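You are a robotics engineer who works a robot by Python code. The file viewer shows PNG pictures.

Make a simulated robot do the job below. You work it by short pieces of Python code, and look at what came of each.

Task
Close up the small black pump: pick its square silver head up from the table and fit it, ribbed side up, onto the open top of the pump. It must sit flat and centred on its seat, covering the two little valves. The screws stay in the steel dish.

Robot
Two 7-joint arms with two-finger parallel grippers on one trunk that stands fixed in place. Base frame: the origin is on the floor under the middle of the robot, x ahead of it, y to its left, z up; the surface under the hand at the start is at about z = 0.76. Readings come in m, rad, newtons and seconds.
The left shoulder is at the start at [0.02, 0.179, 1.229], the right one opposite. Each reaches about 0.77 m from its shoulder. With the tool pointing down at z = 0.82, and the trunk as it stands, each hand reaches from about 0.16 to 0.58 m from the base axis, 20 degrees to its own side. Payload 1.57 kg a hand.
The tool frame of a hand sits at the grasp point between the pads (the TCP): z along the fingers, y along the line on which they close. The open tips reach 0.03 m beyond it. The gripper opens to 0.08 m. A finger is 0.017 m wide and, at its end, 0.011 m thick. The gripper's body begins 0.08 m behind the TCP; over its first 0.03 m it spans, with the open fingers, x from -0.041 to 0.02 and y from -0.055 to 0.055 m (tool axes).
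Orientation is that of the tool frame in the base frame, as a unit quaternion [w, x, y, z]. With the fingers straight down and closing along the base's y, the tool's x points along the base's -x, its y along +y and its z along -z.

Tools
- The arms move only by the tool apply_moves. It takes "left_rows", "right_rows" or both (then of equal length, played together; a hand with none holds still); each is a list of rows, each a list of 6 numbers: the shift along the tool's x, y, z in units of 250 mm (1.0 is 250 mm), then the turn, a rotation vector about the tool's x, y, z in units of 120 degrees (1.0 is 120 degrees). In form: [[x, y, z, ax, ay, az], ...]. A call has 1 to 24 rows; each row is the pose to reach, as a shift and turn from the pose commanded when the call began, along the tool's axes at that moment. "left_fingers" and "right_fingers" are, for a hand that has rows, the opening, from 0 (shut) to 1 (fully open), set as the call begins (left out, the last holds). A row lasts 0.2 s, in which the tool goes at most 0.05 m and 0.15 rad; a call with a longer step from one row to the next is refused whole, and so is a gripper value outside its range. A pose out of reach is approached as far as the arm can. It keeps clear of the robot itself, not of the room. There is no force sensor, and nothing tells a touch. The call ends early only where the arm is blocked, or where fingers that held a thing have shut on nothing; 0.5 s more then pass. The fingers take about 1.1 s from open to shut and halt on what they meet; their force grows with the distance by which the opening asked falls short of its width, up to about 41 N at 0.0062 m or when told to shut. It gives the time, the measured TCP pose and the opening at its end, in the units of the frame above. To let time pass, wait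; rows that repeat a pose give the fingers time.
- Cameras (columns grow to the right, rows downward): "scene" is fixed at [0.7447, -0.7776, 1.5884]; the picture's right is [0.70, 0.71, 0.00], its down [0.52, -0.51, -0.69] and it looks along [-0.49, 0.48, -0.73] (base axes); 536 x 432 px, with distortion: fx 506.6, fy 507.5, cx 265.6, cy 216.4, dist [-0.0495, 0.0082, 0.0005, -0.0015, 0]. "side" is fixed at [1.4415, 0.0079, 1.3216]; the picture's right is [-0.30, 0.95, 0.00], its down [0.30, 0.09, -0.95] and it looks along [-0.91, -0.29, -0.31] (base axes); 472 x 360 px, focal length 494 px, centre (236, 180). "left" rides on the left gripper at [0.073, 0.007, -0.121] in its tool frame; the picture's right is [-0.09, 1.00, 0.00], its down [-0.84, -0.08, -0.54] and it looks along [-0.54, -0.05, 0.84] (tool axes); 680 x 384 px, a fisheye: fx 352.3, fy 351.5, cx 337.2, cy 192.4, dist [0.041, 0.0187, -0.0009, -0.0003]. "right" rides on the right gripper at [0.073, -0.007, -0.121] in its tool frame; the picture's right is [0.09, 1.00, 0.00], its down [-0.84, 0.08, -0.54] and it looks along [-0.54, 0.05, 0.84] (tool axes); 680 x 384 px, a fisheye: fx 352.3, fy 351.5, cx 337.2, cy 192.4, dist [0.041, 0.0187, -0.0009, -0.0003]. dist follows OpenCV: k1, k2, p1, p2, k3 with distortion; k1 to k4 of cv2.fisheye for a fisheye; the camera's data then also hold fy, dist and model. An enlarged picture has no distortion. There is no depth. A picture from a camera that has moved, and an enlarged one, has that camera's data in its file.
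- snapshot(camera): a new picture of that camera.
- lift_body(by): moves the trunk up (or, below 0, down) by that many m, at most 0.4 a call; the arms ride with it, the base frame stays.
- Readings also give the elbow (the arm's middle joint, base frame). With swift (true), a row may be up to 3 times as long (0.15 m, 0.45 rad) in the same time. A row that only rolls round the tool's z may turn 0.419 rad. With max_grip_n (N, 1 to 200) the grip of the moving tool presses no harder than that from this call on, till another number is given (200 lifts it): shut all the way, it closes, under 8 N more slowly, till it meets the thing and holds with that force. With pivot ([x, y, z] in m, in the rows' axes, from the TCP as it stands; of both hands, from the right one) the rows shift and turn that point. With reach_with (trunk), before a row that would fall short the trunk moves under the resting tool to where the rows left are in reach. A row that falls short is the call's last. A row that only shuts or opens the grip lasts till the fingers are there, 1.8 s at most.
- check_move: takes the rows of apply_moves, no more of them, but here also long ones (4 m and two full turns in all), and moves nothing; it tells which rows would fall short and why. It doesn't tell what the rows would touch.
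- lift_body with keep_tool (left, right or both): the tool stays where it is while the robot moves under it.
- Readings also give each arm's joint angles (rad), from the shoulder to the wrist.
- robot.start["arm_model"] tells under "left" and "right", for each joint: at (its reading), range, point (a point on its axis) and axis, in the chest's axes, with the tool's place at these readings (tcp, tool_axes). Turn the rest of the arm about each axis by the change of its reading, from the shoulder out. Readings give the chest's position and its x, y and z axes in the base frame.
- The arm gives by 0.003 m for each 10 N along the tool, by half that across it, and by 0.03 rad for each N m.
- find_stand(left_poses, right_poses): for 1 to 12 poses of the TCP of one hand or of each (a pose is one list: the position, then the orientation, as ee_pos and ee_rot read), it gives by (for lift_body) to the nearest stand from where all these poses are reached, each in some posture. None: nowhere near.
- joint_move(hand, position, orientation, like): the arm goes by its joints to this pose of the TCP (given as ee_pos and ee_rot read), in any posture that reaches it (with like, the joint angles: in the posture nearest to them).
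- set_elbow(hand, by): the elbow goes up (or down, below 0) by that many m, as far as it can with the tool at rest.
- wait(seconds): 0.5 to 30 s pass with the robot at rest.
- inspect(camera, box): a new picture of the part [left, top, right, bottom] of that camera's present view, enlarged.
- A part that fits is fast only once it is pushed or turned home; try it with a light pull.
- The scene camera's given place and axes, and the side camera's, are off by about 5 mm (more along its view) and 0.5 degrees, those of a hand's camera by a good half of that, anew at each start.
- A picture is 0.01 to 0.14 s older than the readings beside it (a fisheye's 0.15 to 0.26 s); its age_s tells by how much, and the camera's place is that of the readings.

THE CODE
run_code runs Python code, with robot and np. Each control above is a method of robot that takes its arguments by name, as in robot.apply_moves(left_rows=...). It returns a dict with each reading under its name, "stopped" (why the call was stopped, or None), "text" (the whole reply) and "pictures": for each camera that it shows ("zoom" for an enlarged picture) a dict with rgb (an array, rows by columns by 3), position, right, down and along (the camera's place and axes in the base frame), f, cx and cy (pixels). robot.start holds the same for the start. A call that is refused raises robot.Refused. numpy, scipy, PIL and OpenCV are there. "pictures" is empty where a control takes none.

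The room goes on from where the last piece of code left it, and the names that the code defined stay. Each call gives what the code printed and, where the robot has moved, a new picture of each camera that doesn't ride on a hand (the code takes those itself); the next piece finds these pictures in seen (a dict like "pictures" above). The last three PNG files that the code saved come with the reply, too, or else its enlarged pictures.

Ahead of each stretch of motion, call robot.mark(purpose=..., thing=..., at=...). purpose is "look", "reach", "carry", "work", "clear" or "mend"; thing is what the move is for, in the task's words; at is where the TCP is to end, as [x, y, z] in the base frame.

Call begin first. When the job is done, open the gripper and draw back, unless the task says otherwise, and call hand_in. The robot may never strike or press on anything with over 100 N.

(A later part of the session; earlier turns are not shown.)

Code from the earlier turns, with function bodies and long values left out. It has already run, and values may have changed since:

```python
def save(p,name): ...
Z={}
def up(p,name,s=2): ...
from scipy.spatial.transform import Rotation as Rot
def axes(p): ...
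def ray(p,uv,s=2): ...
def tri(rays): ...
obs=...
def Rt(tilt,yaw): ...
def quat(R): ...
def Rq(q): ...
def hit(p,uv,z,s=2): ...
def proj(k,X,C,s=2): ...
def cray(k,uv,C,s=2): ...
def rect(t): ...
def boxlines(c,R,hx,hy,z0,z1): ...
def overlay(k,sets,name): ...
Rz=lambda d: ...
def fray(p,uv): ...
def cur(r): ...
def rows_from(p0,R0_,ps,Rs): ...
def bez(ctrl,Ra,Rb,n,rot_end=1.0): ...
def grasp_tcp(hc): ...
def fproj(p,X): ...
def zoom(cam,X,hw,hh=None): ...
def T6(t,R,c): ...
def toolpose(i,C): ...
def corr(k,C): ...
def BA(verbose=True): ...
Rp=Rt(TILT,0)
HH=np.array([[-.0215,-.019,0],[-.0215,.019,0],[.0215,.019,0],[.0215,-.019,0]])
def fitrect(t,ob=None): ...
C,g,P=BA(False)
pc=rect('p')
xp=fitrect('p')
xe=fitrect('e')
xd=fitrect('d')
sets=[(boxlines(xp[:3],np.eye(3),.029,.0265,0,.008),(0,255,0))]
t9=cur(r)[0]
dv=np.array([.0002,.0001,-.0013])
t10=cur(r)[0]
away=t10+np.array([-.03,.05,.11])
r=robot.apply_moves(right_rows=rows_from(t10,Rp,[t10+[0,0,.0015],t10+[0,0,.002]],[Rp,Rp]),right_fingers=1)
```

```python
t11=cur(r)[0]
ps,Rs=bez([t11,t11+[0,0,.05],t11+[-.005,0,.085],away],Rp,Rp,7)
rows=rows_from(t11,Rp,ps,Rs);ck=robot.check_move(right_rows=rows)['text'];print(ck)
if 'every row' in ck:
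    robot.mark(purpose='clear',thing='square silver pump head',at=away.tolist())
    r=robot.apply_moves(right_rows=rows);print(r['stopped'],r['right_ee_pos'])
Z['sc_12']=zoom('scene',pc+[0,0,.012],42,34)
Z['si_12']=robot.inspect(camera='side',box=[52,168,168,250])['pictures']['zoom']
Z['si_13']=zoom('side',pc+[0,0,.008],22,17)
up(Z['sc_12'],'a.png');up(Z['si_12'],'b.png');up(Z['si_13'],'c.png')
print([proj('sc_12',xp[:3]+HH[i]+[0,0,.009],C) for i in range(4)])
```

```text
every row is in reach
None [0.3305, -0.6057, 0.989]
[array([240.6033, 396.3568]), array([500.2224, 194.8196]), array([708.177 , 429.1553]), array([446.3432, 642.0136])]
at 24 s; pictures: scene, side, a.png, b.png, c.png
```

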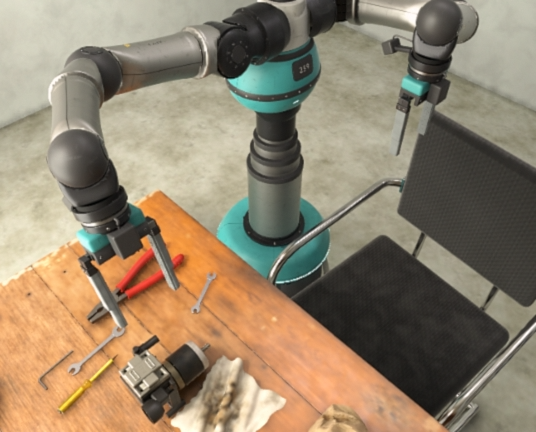

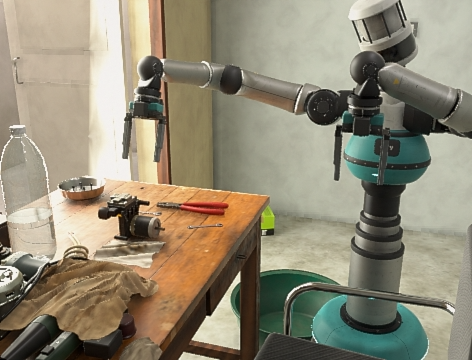

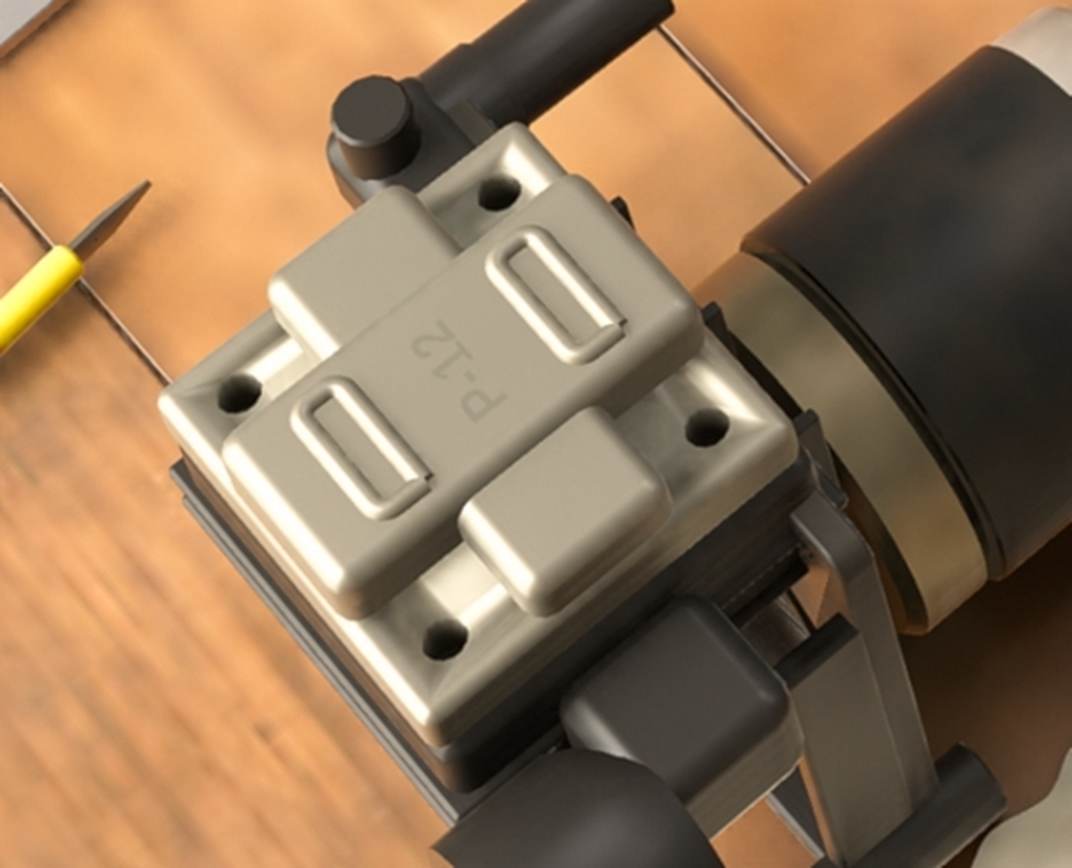

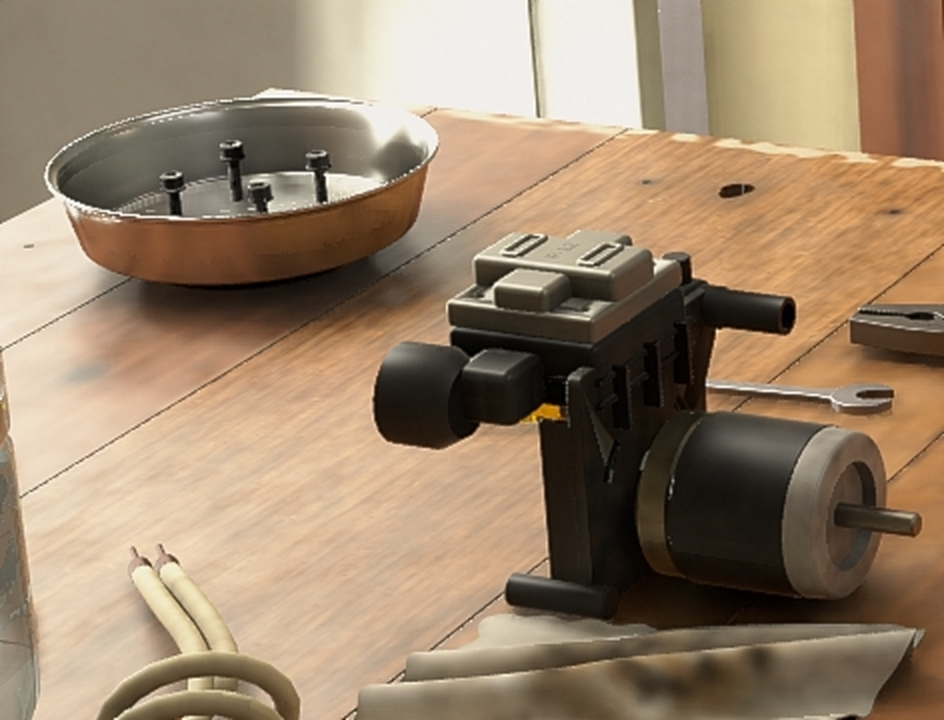

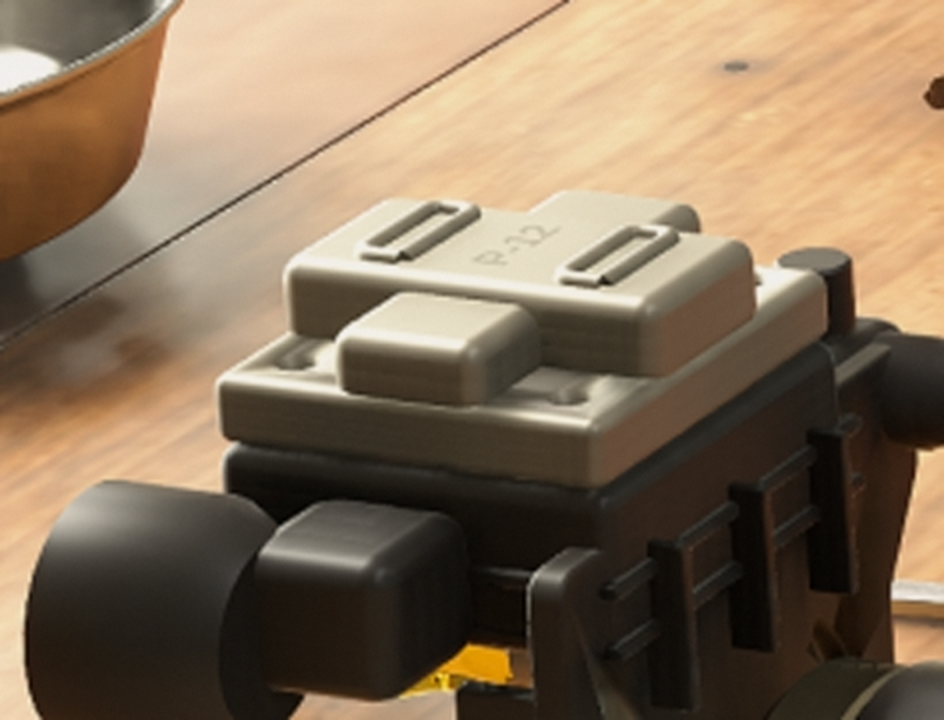

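Request:
hand_in()

```text
Handed in.
```

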